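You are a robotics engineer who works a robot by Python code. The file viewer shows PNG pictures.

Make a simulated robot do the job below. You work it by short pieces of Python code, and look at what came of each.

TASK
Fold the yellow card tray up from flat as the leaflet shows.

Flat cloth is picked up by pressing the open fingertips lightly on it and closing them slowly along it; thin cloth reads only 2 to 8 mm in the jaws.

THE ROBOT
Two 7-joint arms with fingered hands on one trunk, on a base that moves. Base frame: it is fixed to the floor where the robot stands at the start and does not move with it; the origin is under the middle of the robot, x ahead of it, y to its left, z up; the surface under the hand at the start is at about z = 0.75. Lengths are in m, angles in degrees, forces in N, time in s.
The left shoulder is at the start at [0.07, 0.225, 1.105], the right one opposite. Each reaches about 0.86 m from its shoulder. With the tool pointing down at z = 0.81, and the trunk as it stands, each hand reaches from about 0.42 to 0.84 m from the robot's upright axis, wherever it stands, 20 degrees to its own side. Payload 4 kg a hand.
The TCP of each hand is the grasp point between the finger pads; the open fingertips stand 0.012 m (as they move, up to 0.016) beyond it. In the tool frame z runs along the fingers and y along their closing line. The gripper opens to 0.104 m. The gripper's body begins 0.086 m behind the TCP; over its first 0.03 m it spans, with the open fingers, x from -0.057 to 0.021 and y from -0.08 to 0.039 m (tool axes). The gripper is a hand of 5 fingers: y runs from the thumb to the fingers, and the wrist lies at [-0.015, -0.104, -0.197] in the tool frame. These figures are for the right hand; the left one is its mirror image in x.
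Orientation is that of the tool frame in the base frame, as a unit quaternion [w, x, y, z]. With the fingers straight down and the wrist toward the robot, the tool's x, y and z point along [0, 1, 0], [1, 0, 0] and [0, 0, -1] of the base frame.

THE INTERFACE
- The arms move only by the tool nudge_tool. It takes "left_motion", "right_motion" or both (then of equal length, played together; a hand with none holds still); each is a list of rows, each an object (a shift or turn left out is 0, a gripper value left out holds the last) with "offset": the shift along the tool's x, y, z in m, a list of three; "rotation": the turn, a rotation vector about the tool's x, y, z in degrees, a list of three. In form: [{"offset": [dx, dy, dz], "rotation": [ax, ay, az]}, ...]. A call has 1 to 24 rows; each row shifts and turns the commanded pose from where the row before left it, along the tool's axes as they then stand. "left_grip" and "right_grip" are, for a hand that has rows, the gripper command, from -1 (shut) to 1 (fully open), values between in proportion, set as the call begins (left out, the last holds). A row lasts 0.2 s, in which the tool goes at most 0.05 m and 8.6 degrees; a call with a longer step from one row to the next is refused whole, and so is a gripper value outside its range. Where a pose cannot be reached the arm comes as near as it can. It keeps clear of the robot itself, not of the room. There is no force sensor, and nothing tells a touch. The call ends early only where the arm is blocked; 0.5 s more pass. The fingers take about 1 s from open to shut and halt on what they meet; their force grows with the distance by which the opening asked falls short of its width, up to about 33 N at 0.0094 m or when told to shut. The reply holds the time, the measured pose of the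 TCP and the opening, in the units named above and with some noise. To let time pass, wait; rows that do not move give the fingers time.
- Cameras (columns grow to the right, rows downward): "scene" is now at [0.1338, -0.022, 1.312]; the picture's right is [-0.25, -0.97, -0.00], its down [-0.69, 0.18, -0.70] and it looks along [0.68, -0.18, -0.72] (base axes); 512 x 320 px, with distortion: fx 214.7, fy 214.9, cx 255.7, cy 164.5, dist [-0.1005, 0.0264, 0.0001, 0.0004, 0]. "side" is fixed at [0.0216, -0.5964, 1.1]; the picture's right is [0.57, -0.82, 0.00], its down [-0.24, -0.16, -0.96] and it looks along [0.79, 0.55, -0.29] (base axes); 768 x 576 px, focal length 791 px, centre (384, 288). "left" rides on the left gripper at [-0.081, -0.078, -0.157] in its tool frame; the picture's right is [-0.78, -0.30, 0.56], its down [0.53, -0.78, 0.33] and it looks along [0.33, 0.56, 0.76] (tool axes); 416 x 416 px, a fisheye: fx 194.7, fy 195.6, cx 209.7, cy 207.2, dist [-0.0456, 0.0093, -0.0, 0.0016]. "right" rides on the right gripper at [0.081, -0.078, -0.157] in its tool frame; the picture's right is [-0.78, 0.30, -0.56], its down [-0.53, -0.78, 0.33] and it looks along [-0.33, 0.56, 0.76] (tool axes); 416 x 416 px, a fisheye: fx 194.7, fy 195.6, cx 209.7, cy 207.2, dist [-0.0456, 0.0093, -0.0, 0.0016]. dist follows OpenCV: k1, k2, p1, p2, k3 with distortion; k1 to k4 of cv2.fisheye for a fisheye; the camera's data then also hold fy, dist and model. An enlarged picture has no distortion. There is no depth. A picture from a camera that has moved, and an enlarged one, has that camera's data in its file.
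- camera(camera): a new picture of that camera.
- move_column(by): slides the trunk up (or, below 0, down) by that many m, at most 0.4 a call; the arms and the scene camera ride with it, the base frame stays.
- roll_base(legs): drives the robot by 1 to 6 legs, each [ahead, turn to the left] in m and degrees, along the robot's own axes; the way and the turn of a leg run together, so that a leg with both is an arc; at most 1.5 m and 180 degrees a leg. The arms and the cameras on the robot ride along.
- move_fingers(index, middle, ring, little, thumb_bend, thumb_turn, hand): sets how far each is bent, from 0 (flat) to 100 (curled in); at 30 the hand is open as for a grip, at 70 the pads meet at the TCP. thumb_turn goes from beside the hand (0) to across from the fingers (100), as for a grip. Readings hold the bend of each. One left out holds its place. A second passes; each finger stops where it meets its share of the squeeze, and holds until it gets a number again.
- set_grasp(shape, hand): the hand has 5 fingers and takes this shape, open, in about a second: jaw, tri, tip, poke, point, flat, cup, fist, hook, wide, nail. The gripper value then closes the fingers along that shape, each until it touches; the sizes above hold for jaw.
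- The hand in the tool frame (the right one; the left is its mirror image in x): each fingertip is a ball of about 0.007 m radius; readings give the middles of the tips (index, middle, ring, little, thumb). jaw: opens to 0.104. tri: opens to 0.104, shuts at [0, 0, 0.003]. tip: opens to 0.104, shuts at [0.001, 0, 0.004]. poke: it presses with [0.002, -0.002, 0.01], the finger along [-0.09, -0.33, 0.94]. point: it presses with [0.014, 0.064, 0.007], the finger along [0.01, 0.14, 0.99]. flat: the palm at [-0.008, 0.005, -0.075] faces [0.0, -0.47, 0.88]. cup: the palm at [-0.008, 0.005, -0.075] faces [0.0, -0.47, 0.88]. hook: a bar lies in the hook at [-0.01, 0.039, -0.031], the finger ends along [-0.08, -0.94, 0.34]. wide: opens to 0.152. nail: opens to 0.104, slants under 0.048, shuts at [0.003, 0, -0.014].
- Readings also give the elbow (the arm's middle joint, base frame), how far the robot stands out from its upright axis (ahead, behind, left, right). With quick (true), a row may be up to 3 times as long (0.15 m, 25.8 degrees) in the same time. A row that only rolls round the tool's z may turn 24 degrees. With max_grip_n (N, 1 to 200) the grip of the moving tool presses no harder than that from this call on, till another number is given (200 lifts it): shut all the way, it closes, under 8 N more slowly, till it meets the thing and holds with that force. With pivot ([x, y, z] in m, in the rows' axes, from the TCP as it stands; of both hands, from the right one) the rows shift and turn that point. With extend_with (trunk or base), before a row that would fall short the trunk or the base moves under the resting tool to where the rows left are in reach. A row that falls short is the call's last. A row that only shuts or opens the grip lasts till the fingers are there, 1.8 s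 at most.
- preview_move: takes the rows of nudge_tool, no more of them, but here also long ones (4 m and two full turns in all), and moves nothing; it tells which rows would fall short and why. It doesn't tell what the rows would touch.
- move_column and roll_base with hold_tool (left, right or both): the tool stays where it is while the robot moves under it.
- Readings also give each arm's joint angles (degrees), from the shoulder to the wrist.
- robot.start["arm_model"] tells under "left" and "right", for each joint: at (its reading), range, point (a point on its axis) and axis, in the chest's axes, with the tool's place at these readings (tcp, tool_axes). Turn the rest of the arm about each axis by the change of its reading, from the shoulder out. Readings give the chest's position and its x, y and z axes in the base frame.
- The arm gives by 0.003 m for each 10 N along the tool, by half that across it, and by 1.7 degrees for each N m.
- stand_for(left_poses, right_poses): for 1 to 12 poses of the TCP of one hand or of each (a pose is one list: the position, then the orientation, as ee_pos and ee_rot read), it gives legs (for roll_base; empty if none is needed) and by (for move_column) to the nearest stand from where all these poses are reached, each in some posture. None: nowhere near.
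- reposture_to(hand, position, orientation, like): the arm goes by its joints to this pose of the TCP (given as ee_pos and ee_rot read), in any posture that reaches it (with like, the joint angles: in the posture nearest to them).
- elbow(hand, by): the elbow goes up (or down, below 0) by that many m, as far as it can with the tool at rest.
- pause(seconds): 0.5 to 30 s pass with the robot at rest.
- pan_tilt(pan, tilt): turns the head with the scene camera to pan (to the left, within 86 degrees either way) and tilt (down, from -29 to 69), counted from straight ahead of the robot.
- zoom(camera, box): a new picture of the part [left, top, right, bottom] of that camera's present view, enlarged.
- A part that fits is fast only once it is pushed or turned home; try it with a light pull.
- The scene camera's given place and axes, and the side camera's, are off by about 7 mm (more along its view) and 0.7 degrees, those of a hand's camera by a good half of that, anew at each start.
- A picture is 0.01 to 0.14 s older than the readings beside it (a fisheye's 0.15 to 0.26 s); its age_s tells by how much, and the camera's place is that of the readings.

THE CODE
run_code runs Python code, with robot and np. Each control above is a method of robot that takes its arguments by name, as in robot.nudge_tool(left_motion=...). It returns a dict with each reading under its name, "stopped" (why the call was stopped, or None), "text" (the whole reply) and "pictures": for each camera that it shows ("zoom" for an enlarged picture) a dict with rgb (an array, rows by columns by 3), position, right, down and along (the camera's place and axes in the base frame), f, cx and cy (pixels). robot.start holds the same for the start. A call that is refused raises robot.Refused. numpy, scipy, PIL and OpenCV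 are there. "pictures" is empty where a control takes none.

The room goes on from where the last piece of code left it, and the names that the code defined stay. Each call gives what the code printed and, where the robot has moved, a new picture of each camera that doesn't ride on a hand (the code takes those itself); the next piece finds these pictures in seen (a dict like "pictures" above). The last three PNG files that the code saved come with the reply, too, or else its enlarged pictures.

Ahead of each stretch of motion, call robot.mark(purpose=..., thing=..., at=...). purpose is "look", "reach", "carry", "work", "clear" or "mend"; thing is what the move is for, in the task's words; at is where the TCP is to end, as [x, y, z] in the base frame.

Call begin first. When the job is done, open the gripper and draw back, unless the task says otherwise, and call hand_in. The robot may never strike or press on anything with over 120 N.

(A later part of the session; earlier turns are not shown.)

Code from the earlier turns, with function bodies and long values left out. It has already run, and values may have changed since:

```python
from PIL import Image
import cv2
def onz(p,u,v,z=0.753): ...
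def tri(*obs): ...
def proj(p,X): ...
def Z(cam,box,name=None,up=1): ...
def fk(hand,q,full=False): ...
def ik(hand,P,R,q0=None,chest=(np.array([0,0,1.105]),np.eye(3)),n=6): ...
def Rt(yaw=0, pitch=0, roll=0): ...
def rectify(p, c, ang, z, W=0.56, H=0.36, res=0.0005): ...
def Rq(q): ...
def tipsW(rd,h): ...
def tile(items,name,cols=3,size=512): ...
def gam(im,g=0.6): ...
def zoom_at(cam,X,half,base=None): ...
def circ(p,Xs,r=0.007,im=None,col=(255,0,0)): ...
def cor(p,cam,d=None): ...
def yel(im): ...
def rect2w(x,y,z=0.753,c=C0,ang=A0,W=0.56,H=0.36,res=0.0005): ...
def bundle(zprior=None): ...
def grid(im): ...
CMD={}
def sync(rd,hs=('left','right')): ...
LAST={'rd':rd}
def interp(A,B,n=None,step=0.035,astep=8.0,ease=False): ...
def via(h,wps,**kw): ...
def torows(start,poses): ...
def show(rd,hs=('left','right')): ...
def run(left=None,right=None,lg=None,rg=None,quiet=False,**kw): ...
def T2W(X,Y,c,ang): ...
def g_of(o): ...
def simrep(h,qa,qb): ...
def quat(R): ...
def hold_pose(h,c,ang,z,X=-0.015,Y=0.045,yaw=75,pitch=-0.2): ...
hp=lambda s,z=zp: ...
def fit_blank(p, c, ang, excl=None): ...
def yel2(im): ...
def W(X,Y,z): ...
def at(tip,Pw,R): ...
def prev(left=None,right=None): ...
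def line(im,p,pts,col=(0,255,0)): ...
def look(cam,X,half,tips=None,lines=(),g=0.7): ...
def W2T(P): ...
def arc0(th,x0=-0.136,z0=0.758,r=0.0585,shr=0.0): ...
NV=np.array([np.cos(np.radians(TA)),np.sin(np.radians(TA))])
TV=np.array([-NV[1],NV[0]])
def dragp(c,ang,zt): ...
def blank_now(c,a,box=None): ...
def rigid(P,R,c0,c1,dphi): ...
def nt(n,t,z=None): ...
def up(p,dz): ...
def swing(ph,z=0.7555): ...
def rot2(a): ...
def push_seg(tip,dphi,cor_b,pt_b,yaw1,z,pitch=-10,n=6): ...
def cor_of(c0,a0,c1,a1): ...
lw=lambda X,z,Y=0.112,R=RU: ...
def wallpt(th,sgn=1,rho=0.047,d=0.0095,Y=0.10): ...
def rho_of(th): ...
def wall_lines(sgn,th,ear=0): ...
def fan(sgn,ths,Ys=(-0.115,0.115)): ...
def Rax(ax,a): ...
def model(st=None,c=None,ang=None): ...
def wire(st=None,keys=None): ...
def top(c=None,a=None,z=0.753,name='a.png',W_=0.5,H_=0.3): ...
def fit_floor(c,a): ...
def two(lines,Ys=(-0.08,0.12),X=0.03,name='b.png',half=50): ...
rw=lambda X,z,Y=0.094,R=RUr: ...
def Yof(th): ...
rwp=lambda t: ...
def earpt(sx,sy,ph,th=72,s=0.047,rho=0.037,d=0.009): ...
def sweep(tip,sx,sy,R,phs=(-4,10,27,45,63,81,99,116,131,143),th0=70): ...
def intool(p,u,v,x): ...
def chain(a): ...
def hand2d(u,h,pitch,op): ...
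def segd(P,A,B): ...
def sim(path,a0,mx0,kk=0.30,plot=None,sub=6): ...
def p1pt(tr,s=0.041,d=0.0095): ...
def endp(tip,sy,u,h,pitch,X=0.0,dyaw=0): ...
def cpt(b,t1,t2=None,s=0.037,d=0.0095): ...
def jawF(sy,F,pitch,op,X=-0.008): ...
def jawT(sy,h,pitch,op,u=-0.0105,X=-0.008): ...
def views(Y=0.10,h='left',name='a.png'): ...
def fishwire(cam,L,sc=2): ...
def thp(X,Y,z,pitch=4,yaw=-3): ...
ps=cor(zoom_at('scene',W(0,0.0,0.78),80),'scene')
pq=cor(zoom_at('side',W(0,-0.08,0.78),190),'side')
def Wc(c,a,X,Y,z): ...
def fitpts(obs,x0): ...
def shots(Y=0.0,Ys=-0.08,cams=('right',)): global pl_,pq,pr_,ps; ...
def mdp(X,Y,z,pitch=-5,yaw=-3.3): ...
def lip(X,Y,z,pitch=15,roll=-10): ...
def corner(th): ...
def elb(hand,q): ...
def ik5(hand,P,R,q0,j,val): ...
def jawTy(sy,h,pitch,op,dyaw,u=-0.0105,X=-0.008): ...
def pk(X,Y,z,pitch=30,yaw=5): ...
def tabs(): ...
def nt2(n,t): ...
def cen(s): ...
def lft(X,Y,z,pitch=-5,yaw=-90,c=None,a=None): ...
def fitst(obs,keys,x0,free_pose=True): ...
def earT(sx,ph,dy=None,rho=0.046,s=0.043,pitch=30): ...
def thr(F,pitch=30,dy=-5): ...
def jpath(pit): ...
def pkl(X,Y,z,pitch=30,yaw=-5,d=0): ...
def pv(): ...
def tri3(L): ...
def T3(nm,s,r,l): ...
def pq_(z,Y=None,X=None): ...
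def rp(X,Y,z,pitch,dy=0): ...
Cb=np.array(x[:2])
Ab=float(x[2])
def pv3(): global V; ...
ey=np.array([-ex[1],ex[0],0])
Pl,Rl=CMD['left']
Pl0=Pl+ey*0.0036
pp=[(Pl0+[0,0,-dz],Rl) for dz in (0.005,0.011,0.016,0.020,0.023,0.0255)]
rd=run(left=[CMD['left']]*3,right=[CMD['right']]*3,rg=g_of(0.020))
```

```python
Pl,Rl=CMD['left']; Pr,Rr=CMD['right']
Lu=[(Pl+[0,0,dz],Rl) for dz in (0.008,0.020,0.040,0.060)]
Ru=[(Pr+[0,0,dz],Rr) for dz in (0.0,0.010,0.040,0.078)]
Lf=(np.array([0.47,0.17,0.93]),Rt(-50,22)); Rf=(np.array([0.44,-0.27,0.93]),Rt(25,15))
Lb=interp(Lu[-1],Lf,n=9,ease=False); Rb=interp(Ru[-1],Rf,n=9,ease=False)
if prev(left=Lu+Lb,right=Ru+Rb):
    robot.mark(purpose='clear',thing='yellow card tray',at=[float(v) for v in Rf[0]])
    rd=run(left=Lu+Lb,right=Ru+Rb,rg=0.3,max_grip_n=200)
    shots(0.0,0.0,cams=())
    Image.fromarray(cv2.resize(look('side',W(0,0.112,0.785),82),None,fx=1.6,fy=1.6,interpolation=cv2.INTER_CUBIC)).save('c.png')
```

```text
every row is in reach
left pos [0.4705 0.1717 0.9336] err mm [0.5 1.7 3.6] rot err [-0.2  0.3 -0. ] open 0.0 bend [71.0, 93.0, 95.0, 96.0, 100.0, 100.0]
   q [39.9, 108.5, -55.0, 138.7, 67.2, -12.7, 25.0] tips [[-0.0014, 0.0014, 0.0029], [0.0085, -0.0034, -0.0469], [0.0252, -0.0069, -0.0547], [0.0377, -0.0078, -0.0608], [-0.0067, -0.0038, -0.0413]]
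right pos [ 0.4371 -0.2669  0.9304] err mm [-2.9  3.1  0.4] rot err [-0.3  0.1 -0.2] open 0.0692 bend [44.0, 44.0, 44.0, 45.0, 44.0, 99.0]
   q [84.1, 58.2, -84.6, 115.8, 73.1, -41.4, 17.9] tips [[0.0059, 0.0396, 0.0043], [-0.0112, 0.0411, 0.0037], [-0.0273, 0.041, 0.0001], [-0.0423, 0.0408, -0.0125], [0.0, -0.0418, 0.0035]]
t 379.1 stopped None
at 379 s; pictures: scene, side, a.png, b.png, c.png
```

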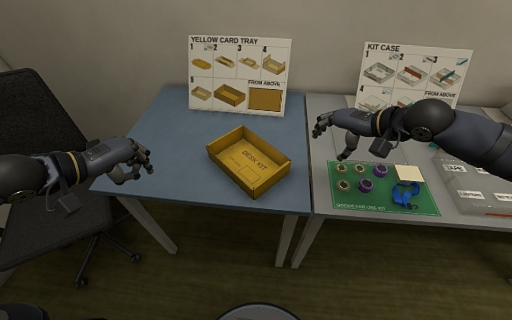

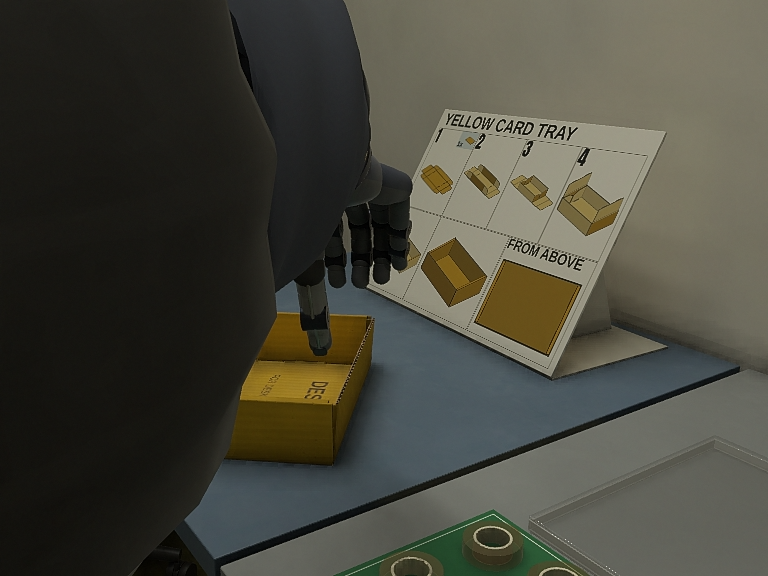

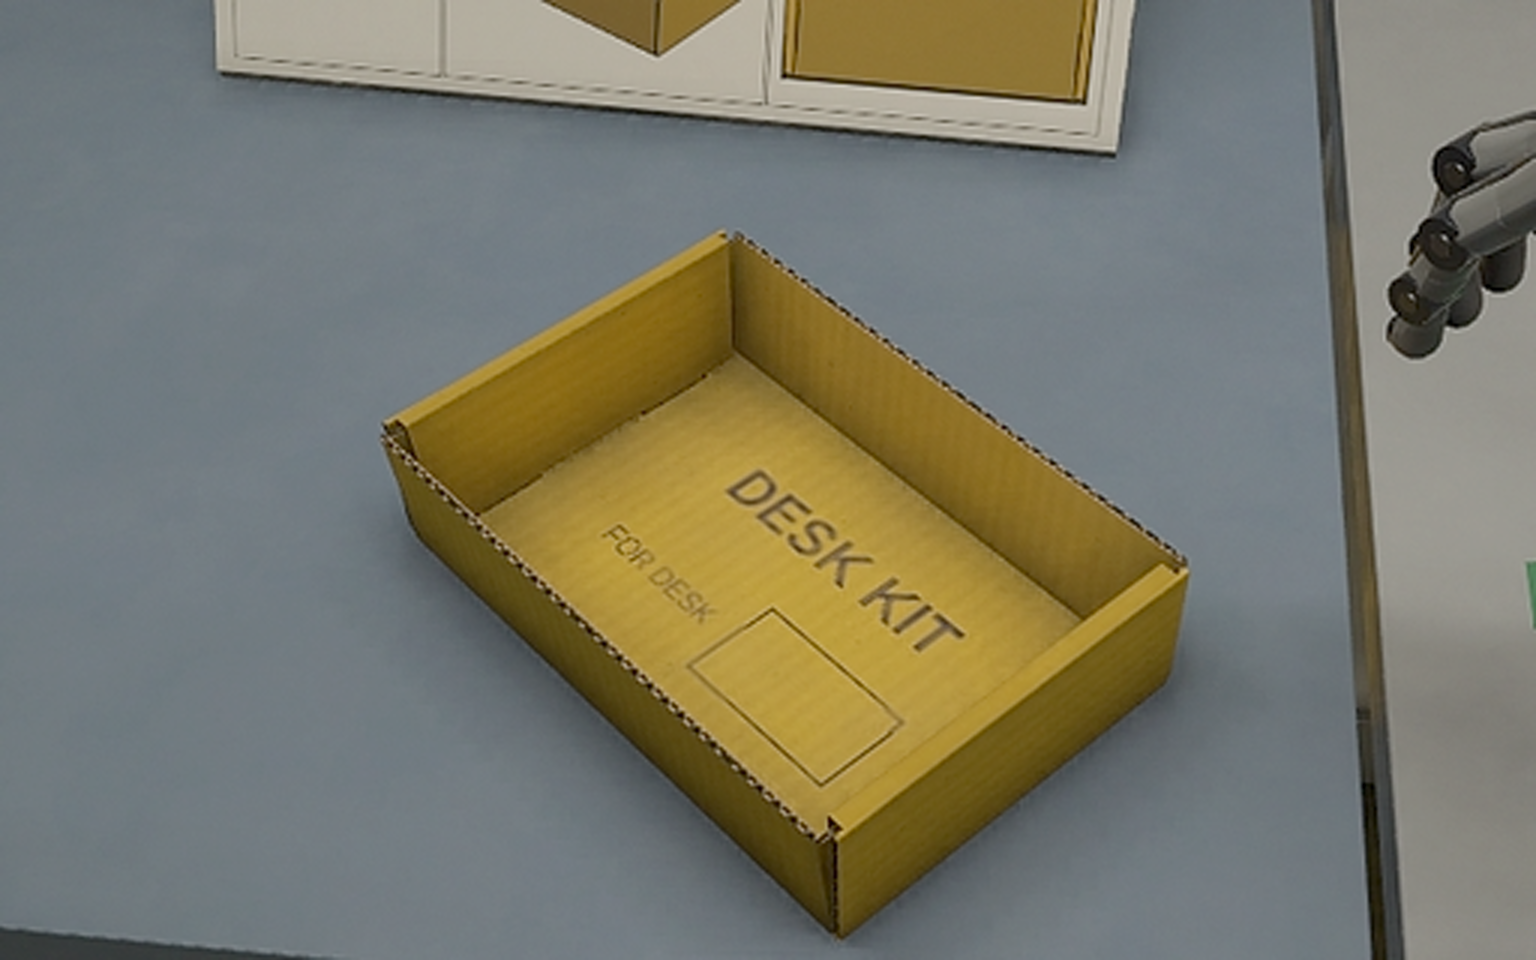

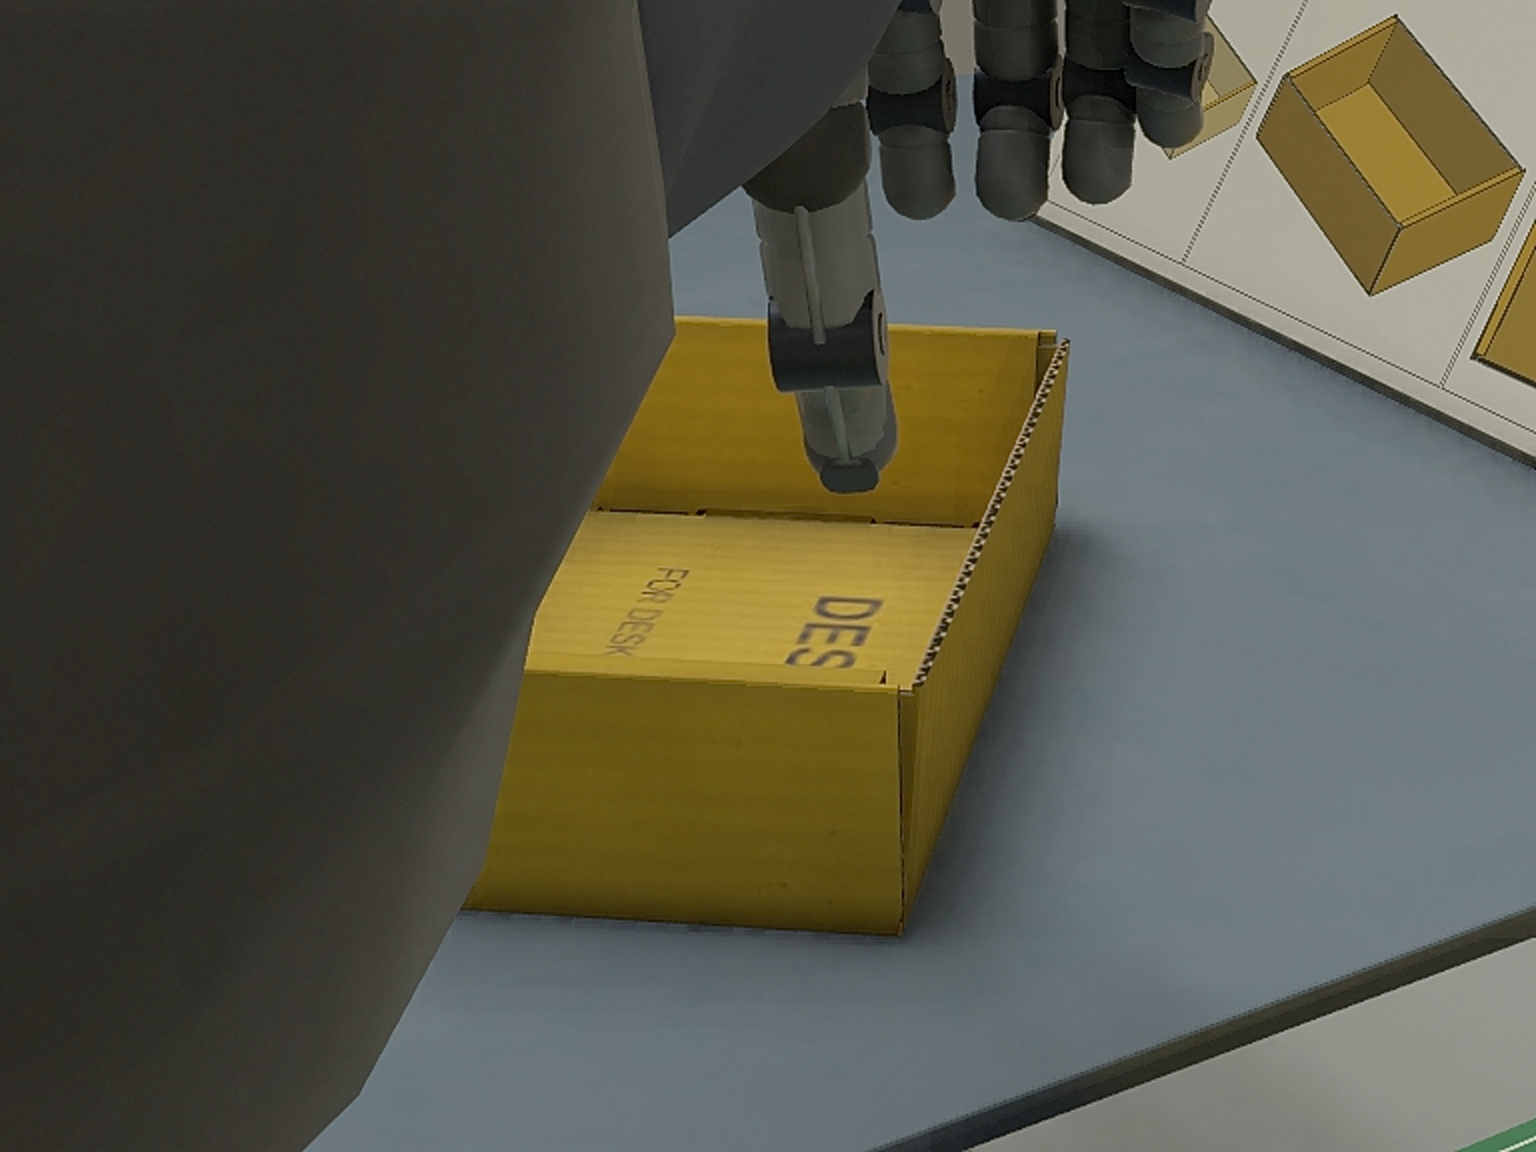

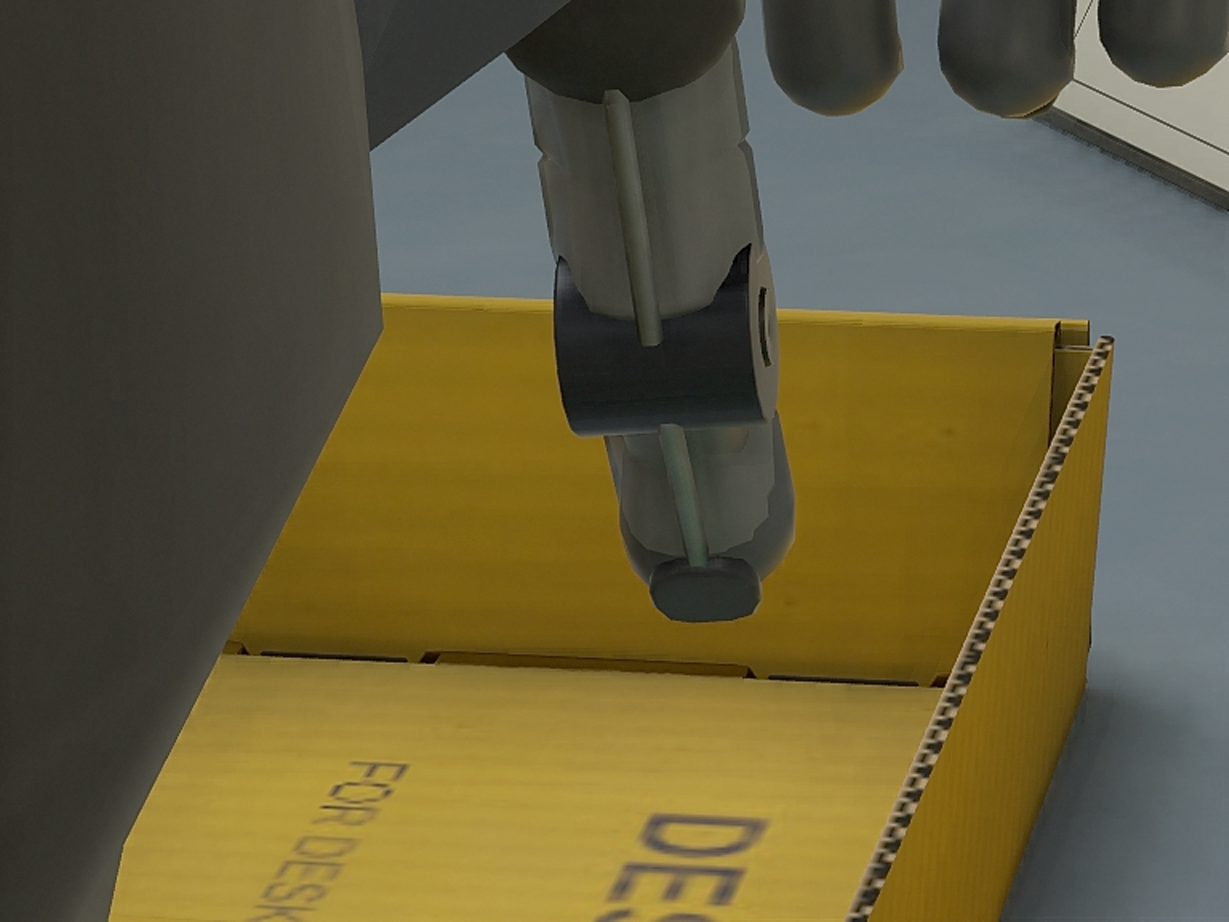

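```python
obs=[(ps,3,(385,440),('w',-1,1)),(ps,3,(824,843),('w',-1,-1)),(ps,3,(738,236),('w',1,1)),(ps,3,(1183,562),('w',1,-1)),(pq,2,(1065,342),('w',1,1)),(pq,2,(919,686),('w',1,-1)),
(pq,2,(901,935),('p',0.0775,-0.119,0.7510)),(ps,3,(841,938),('p',-0.0775,-0.119,0.7510)),(ps,3,(1166,686),('p',0.0775,-0.119,0.7510)),(pq,2,(1056,331),('p',0.0775,0.1175,0.8135)),(ps,3,(384,424),('p',-0.0775,0.1185,0.8135))]
x=fitpts(obs,[Cb[0],Cb[1],Ab-8,85,85]); Cb=np.array(x[:2]);Ab=float(x[2]); print(Cb@NV[:2],Cb@TV[:2],[round(float(W(sx*.0775,sy*.119,0)[:2]@NV[:2]),3) for sx in (-1,1) for sy in (-1,1)])
print(rd['right_elbow'],rd['left_elbow'])
CP=np.array(rd['chest position']); CA=np.array(rd['chest axes']).T
q0=np.array([49.5,53.9,-59.5,91.4,84.2,-20.6,-18.1])
for yw in (5,12,18):
    for pit in (15,22,30):
        P,R=pkl(-0.043,0.111,0.817,yaw=yw,pitch=pit); q,e=ik5('left',P,R,q0,2,-55); print('L',yw,pit,q.round(0),round(e,1))
q0=np.array([70,-12.9,-73.8,25.4,90.2,-33.8,-35.1])
for dy in (0,-10):
    for pit in (10,18):
        P,R=rp(0.095,0.078,0.797,pit,dy); q,e=ik5('right',P,R,q0,2,-70); print('R',dy,pit,q.round(0),round(e,1))
```

```text
[  0.5804  -0.0847 -62.5104  85.3775  85.5271] res mm [ 0.1 -0.3 -1.4 -1.3 -0.2  0.5  0.7 -0.4 -0.3  0.4 -0.  -0.4  0.4  0.4
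 -0.1  2.   0.7 -0.6 -1.1 -1.   0.8 -0.9]
0.57173487043953 0.13093181849566585 [0.435, 0.592, 0.551, 0.709]
[0.045, -0.5107, 1.0837] [0.1947, 0.5428, 1.181]
L 5 15 [ 52.  48. -55.  88.  72. -42.  -8.] 0.0
L 5 22 [ 49.  50. -55.  90.  74. -32. -11.] 0.0
L 5 30 [ 45.  52. -55.  90.  81. -21. -18.] 0.0
L 12 15 [ 51.  48. -55.  91.  59. -42.   7.] 0.0
L 12 22 [ 48.  51. -55.  94.  57. -33.   9.] 0.0
L 12 30 [ 43.  53. -55.  95.  52. -21.  13.] 0.0
L 18 15 [ 50.  48. -55.  94.  50. -45.  19.] 0.0
L 18 22 [ 47.  50. -55.  97.  43. -36.  24.] 0.0
L 18 30 [ 42.  52. -55.  98.  31. -26.  34.] 0.0
R 0 10 [ 72.  -5. -70.  31.  79. -40. -22.] 0.0
R 0 18 [ 68.   1. -70.  42.  78. -32. -20.] 0.0
R -10 10 [ 70.  -3. -70.  40.  60. -40.   2.] 0.0
R -10 18 [ 66.   2. -70.  49.  53. -33.   9.] 0.0
at 379 s; pictures: none, as the robot has not moved
```

```python
robot.mark(purpose='mend',thing='first inner wall of the yellow card tray, tabs not fully home',at=[float(v) for v in CMD['left'][0]])
rd=robot.move_fingers(thumb_bend=36,thumb_turn=100,hand='left'); LAST['rd']=rd; show(rd,['left'])
TL=np.array(rd['left_fingertips']); PKL=TL[0].copy()
P,R=pkl(-0.045,0.111,0.8170,yaw=13,pitch=24); print(np.round(W2T(P+TL@R.T),4))
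```

```text
left pos [0.4721 0.1707 0.9319] err mm [2.1 0.7 1.9] rot err [-0.2  0.3 -0. ] open 0.0378 bend [71.0, 93.0, 95.0, 96.0, 38.0, 99.0]
   q [39.9, 108.2, -55.1, 138.5, 66.9, -12.8, 25.1] tips [[-0.0014, 0.0014, 0.0029], [0.0085, -0.0034, -0.0469], [0.0252, -0.0069, -0.0547], [0.0378, -0.0077, -0.062], [-0.0001, -0.0517, 0.0028]]
t 381.0 stopped None
[[-0.045   0.111   0.817 ]
 [-0.0712  0.1151  0.8605]
 [-0.0812  0.1299  0.8662]
 [-0.0876  0.1414  0.8726]
 [-0.0926  0.1013  0.7955]]
at 381 s; pictures: scene, side
```

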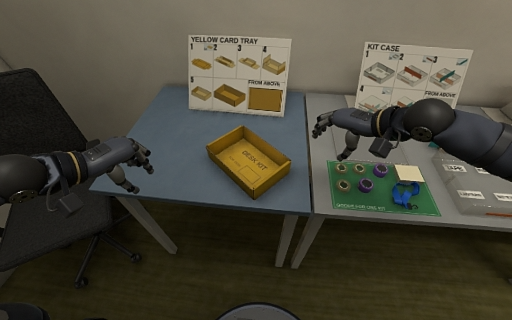

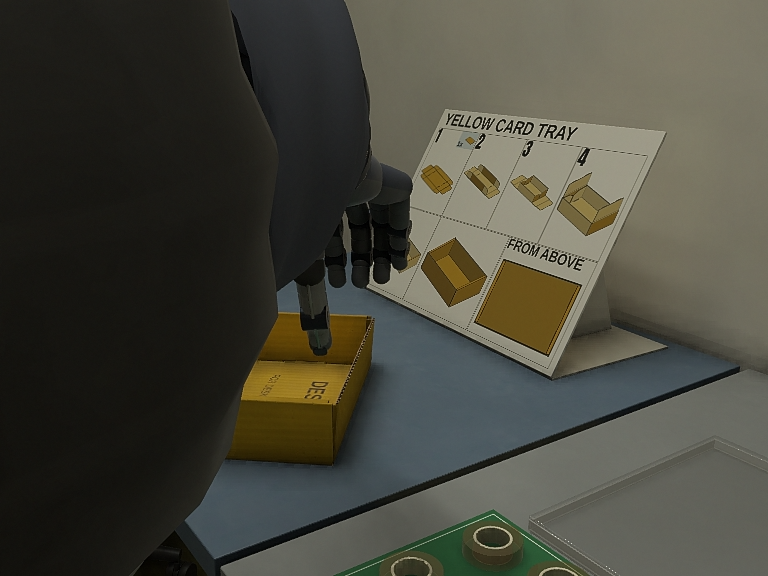

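```python
def lq(X,z,Y=0.1095): return pkl(X,Y,z,yaw=13,pitch=28)
def rq(X,z=0.795): return rp(X,0.083,z,14,-4)
Lp=interp(CMD['left'],lq(-0.060,0.855),n=8)+[lq(-0.055,0.838),lq(-0.053,0.827)]
Rp=interp(CMD['right'],rq(0.112,0.845),n=8)+[rq(0.107,0.815),rq(0.105)]
if prev(left=Lp,right=Rp):
    robot.mark(purpose='mend',thing='long walls of the yellow card tray, to be squeezed upright',at=[float(v) for v in Lp[-1][0]])
    rd=run(left=Lp,right=Rp,rg=g_of(0.02))
    print(np.round(W2T(tipsW(rd,'left')),4)); print(np.round(W2T(tipsW(rd,'right')),4))
    def pv4():
        global V
        V={}
        a=look('scene',W(0,0.10,0.79),36); V['scene']=LAST['scene']; b=look('right',W(-0.03,0.112,0.79),50); V['right']=LAST['right']; c=look('left',W(-0.06,0.11,0.812),36); V['left']=LAST['left']
        Image.fromarray(cv2.resize(a,None,fx=2.5,fy=2.5,interpolation=cv2.INTER_CUBIC)).save('a.png')
        tile([cv2.resize(b,(640,640),interpolation=cv2.INTER_CUBIC),cv2.resize(c,(640,640),interpolation=cv2.INTER_CUBIC)],'c.png',2)
        Image.fromarray(cv2.resize(look('side',W(0,0.112,0.785),96),None,fx=1.8,fy=1.8,interpolation=cv2.INTER_CUBIC)).save('b.png'); V['side']=LAST['side']
    pv4()
```

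```text
every row is in reach
left pos [0.6545 0.0135 0.8282] err mm [ 2.1 -2.3 -0.7] rot err [-0.1  0.5  0.3] open 0.0378 bend [71.0, 93.0, 95.0, 96.0, 38.0, 99.0]
   q [48.8, 55.2, -60.9, 97.5, 47.6, -23.5, 22.1] tips [[-0.0014, 0.0014, 0.0029], [0.0085, -0.0034, -0.0469], [0.0252, -0.0069, -0.0547], [0.0378, -0.0077, -0.062], [-0.0001, -0.0517, 0.0028]]
right pos [ 0.7022 -0.1393  0.7988] err mm [0.4 0.5 0.9] rot err [-0.1  0.  -0.1] open 0.0208 bend [63.0, 62.0, 62.0, 62.0, 62.0, 100.0]
   q [73.3, -1.8, -80.2, 35.1, 83.2, -31.9, -14.3] tips [[0.0056, 0.0166, 0.0039], [-0.0108, 0.0169, 0.0033], [-0.0274, 0.0177, 0.0], [-0.0429, 0.0198, -0.0108], [-0.0002, -0.0179, 0.0033]]
t 383.5 stopped None
[[-0.05    0.1103  0.8263]
 [-0.0791  0.1139  0.8681]
 [-0.0895  0.1287  0.8732]
 [-0.0964  0.14    0.8792]
 [-0.0961  0.1006  0.8017]]
[[0.1003 0.1003 0.799 ]
 [0.1167 0.0992 0.7997]
 [0.1332 0.098  0.8031]
 [0.1486 0.0964 0.8141]
 [0.1037 0.0663 0.7913]]
at 383 s; pictures: scene, side, a.png, c.png, b.png
```

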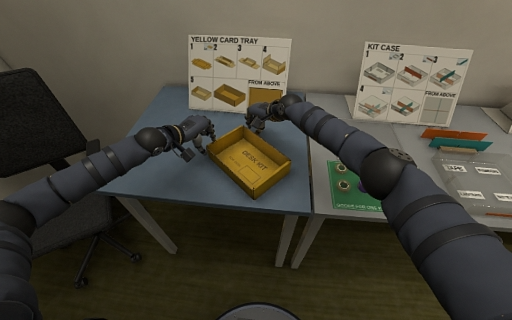

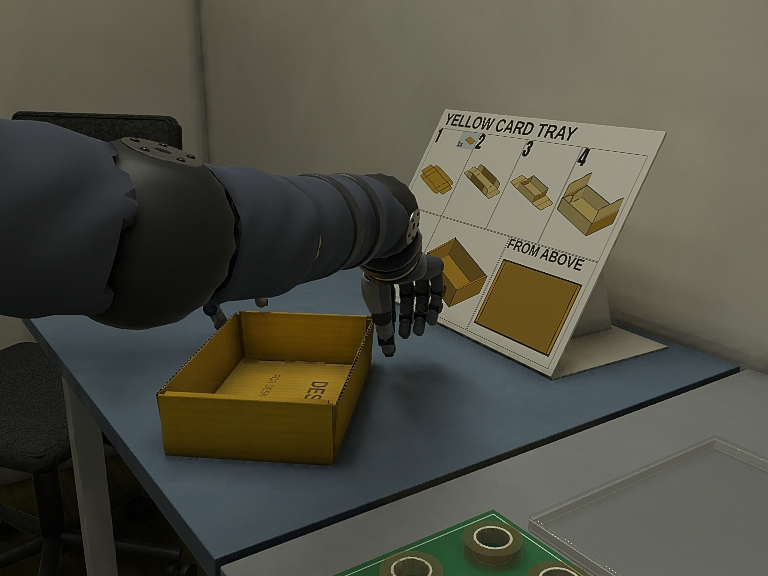

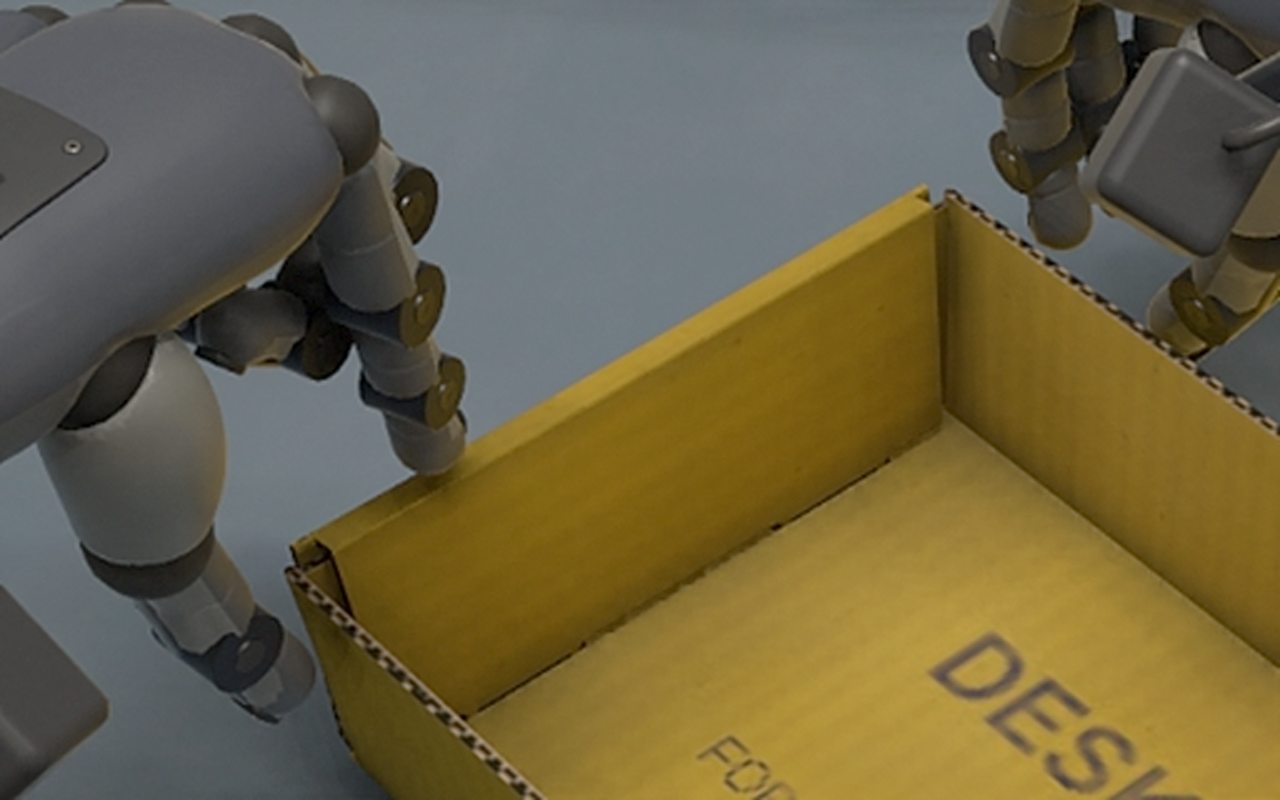

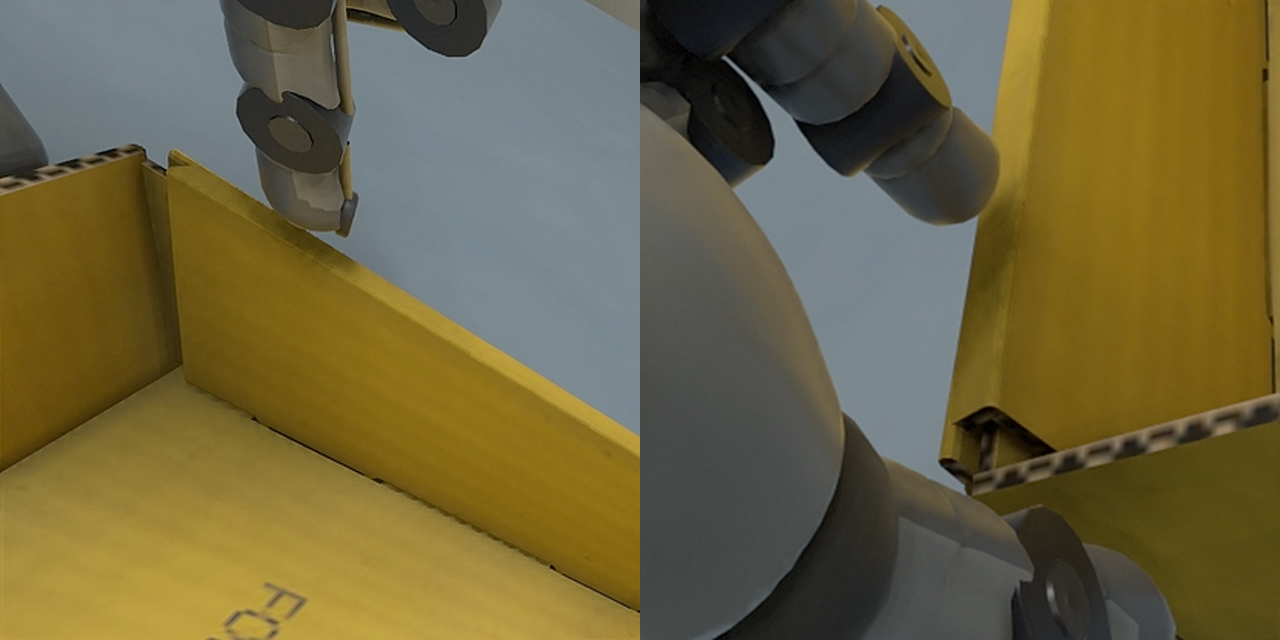

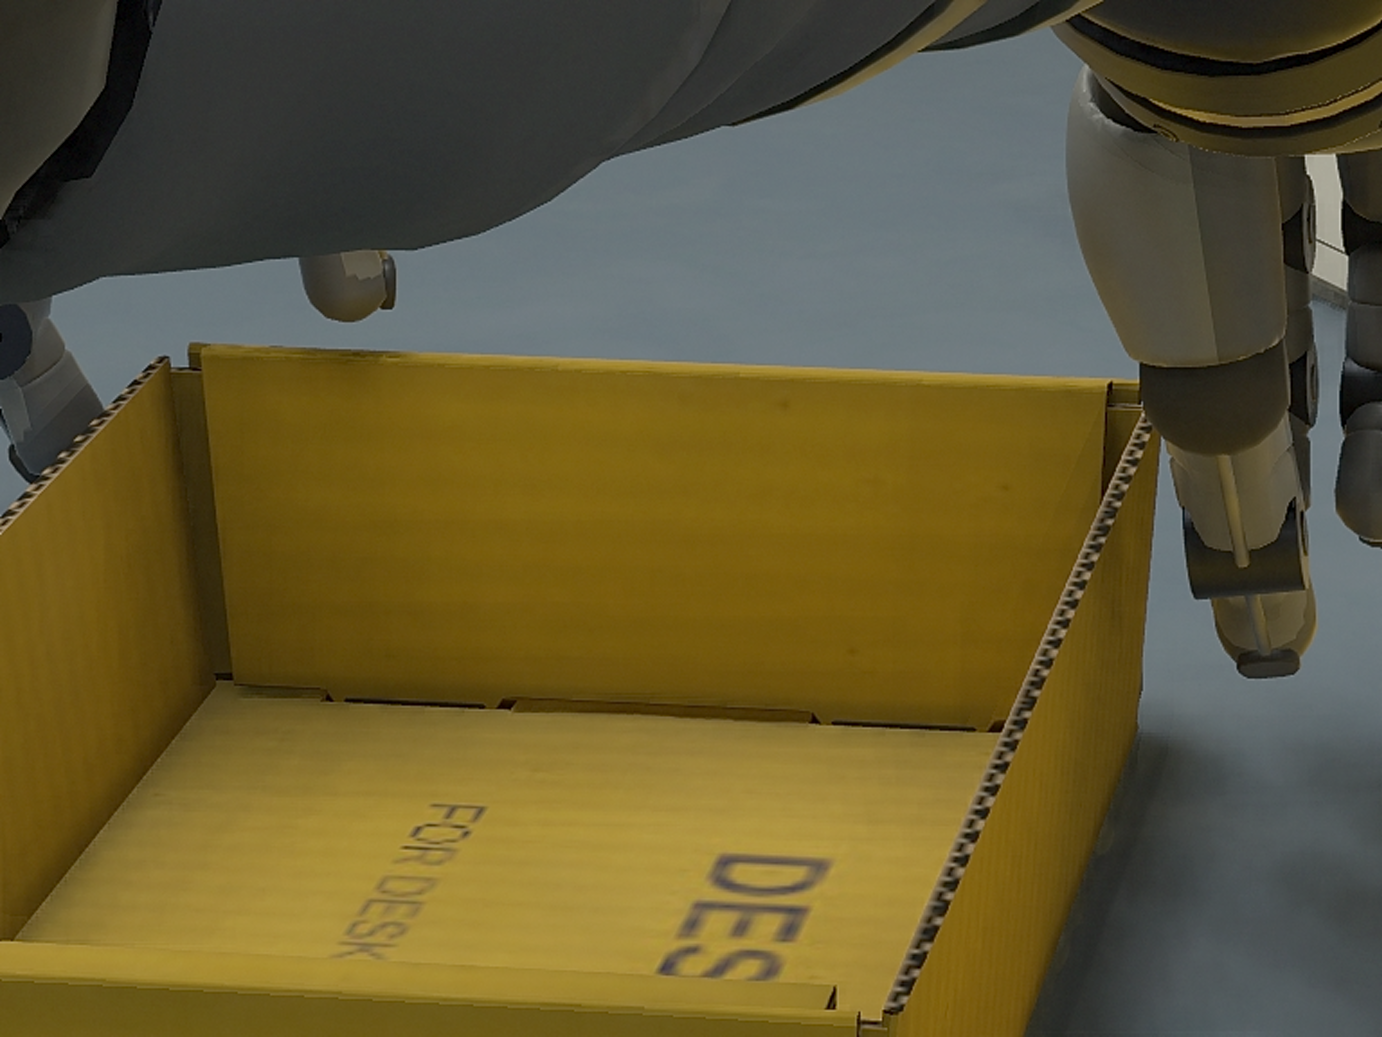

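```python
Lp=interp(CMD['left'],lq(-0.0435,0.8255),n=4); Rp=interp(CMD['right'],rq(0.0905),n=4)
robot.mark(purpose='work',thing='long walls of the yellow card tray, squeezed upright',at=[float(v) for v in Lp[-1][0]])
rd=run(left=Lp,right=Rp)
print(np.round(W2T(tipsW(rd,'left')),4)[[0,4]]); print(np.round(W2T(tipsW(rd,'right')),4)[[0,4]])
pv4()
```

```text
left pos [0.6574 0.0066 0.8255] err mm [ 0.6 -0.7 -1.9] rot err [0.1 0.3 0.3] open 0.0399 bend [71.0, 93.0, 95.0, 96.0, 35.0, 98.0]
   q [49.4, 53.9, -61.1, 96.2, 47.7, -23.8, 21.6] tips [[-0.0014, 0.0014, 0.0029], [0.0085, -0.0034, -0.0469], [0.0252, -0.0069, -0.0547], [0.0378, -0.0077, -0.062], [0.0003, -0.0542, 0.0025]]
right pos [ 0.695  -0.1291  0.8   ] err mm [-0.1 -2.2  2.1] rot err [-0.1  0.  -0.1] open 0.0197 bend [62.0, 62.0, 62.0, 62.0, 62.0, 100.0]
   q [74.4, -0.3, -85.4, 39.7, 81.9, -30.2, -7.1] tips [[0.0056, 0.0166, 0.0039], [-0.0108, 0.0169, 0.0033], [-0.0274, 0.0177, 0.0], [-0.0429, 0.0198, -0.0108], [-0.0002, -0.0179, 0.0033]]
t 384.8 stopped None
[[-0.0426  0.1097  0.8236]
 [-0.091   0.0999  0.7981]]
[[0.0879 0.0986 0.8002]
 [0.0913 0.0646 0.7925]]
at 385 s; pictures: scene, side, a.png, c.png, b.png
```

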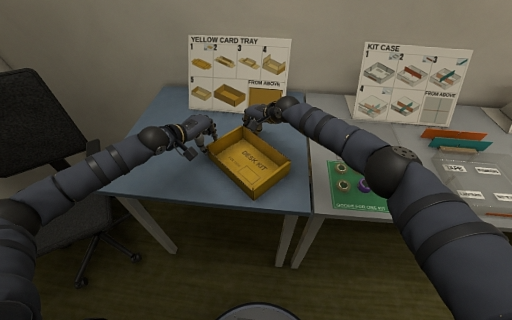

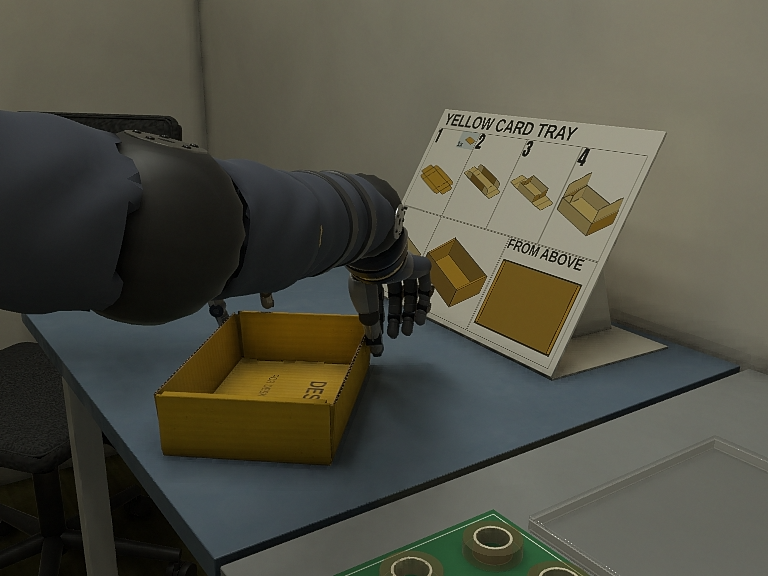

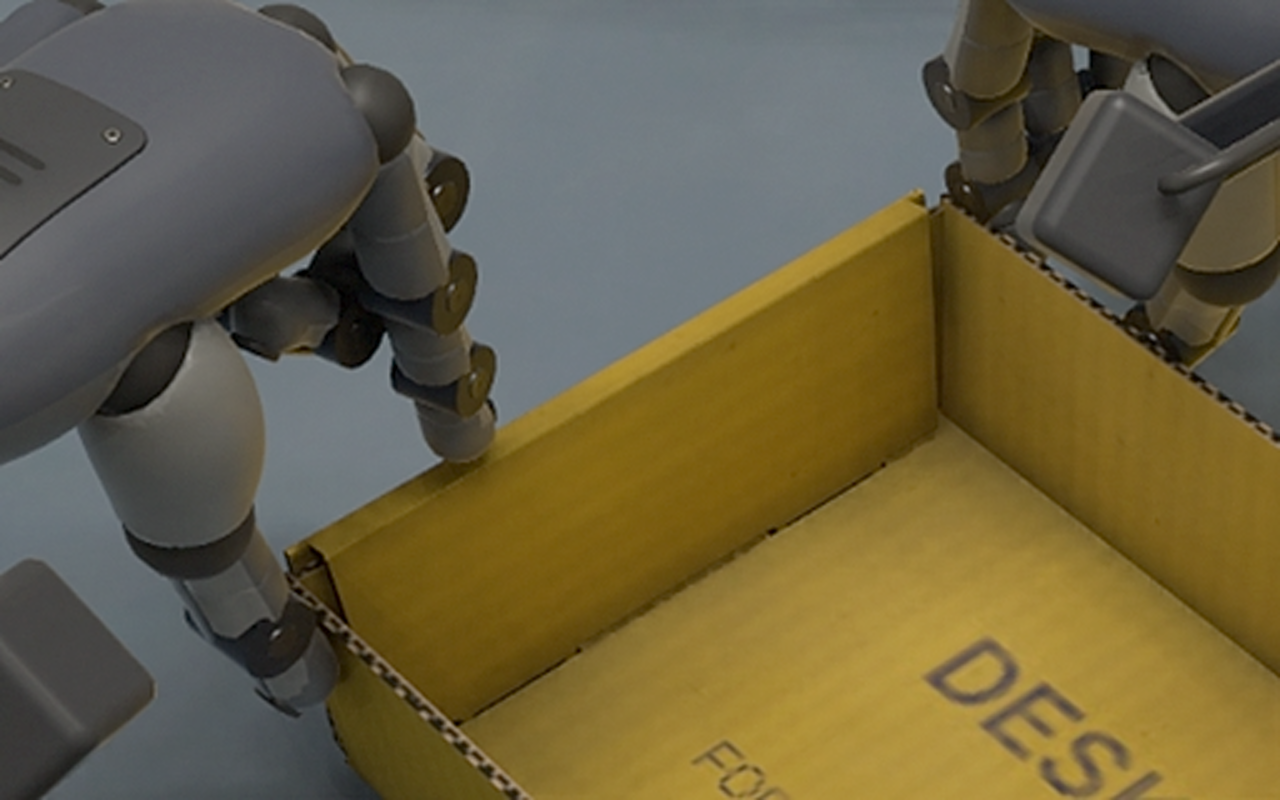

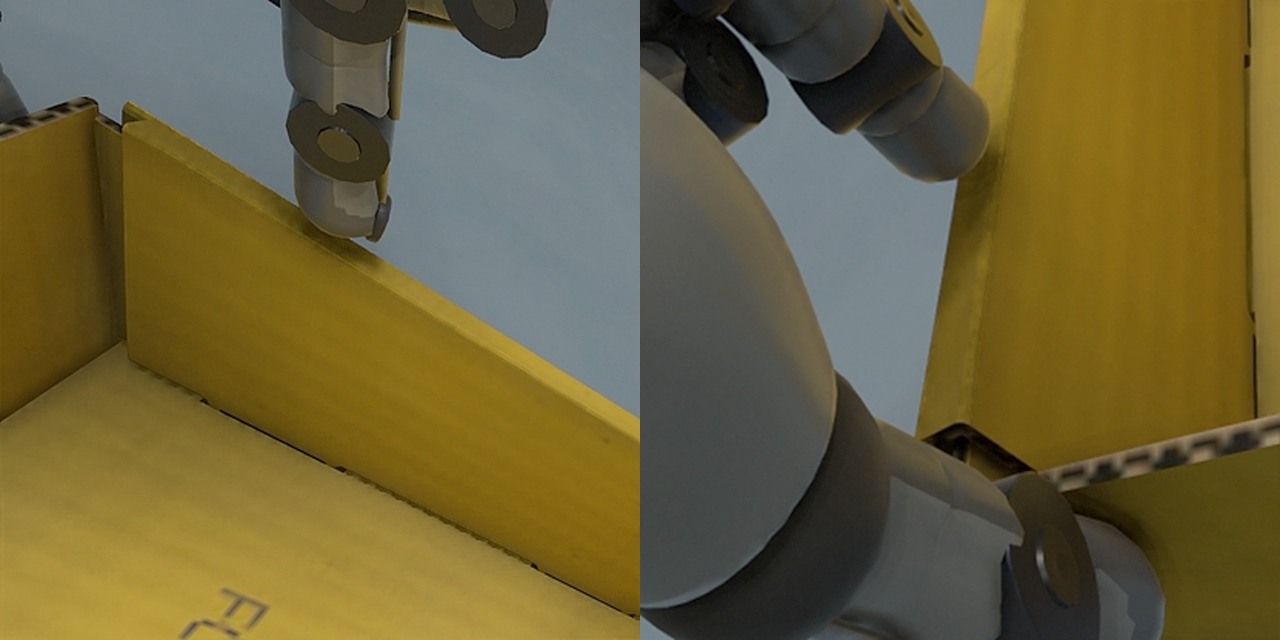

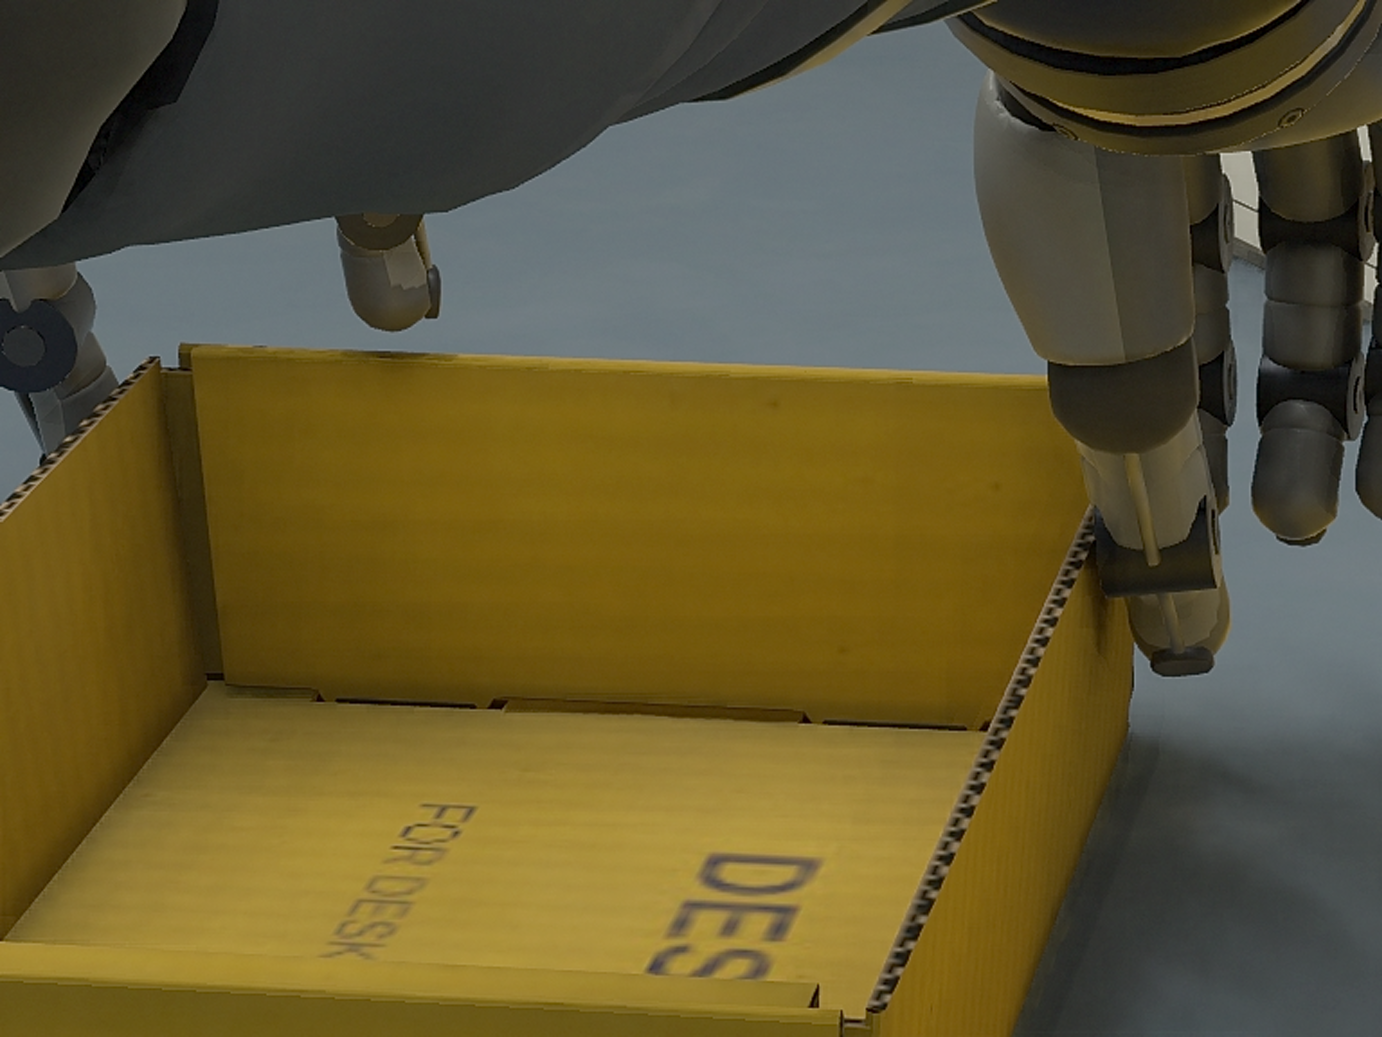

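```python
print(CMD)
pv4()
```

```text
{'left': (array([0.6568, 0.0073, 0.8274]), array([[ 0.7605,  0.5733,  0.3048],
       [ 0.6493, -0.6715, -0.357 ],
       [ 0.    ,  0.4695, -0.8829]])), 'right': (array([ 0.6951, -0.1269,  0.7979]), array([[-0.3986,  0.8899,  0.2219],
       [ 0.9171,  0.3867,  0.0964],
       [ 0.    ,  0.2419, -0.9703]]))}
at 385 s; pictures: a.png, c.png, b.png
```

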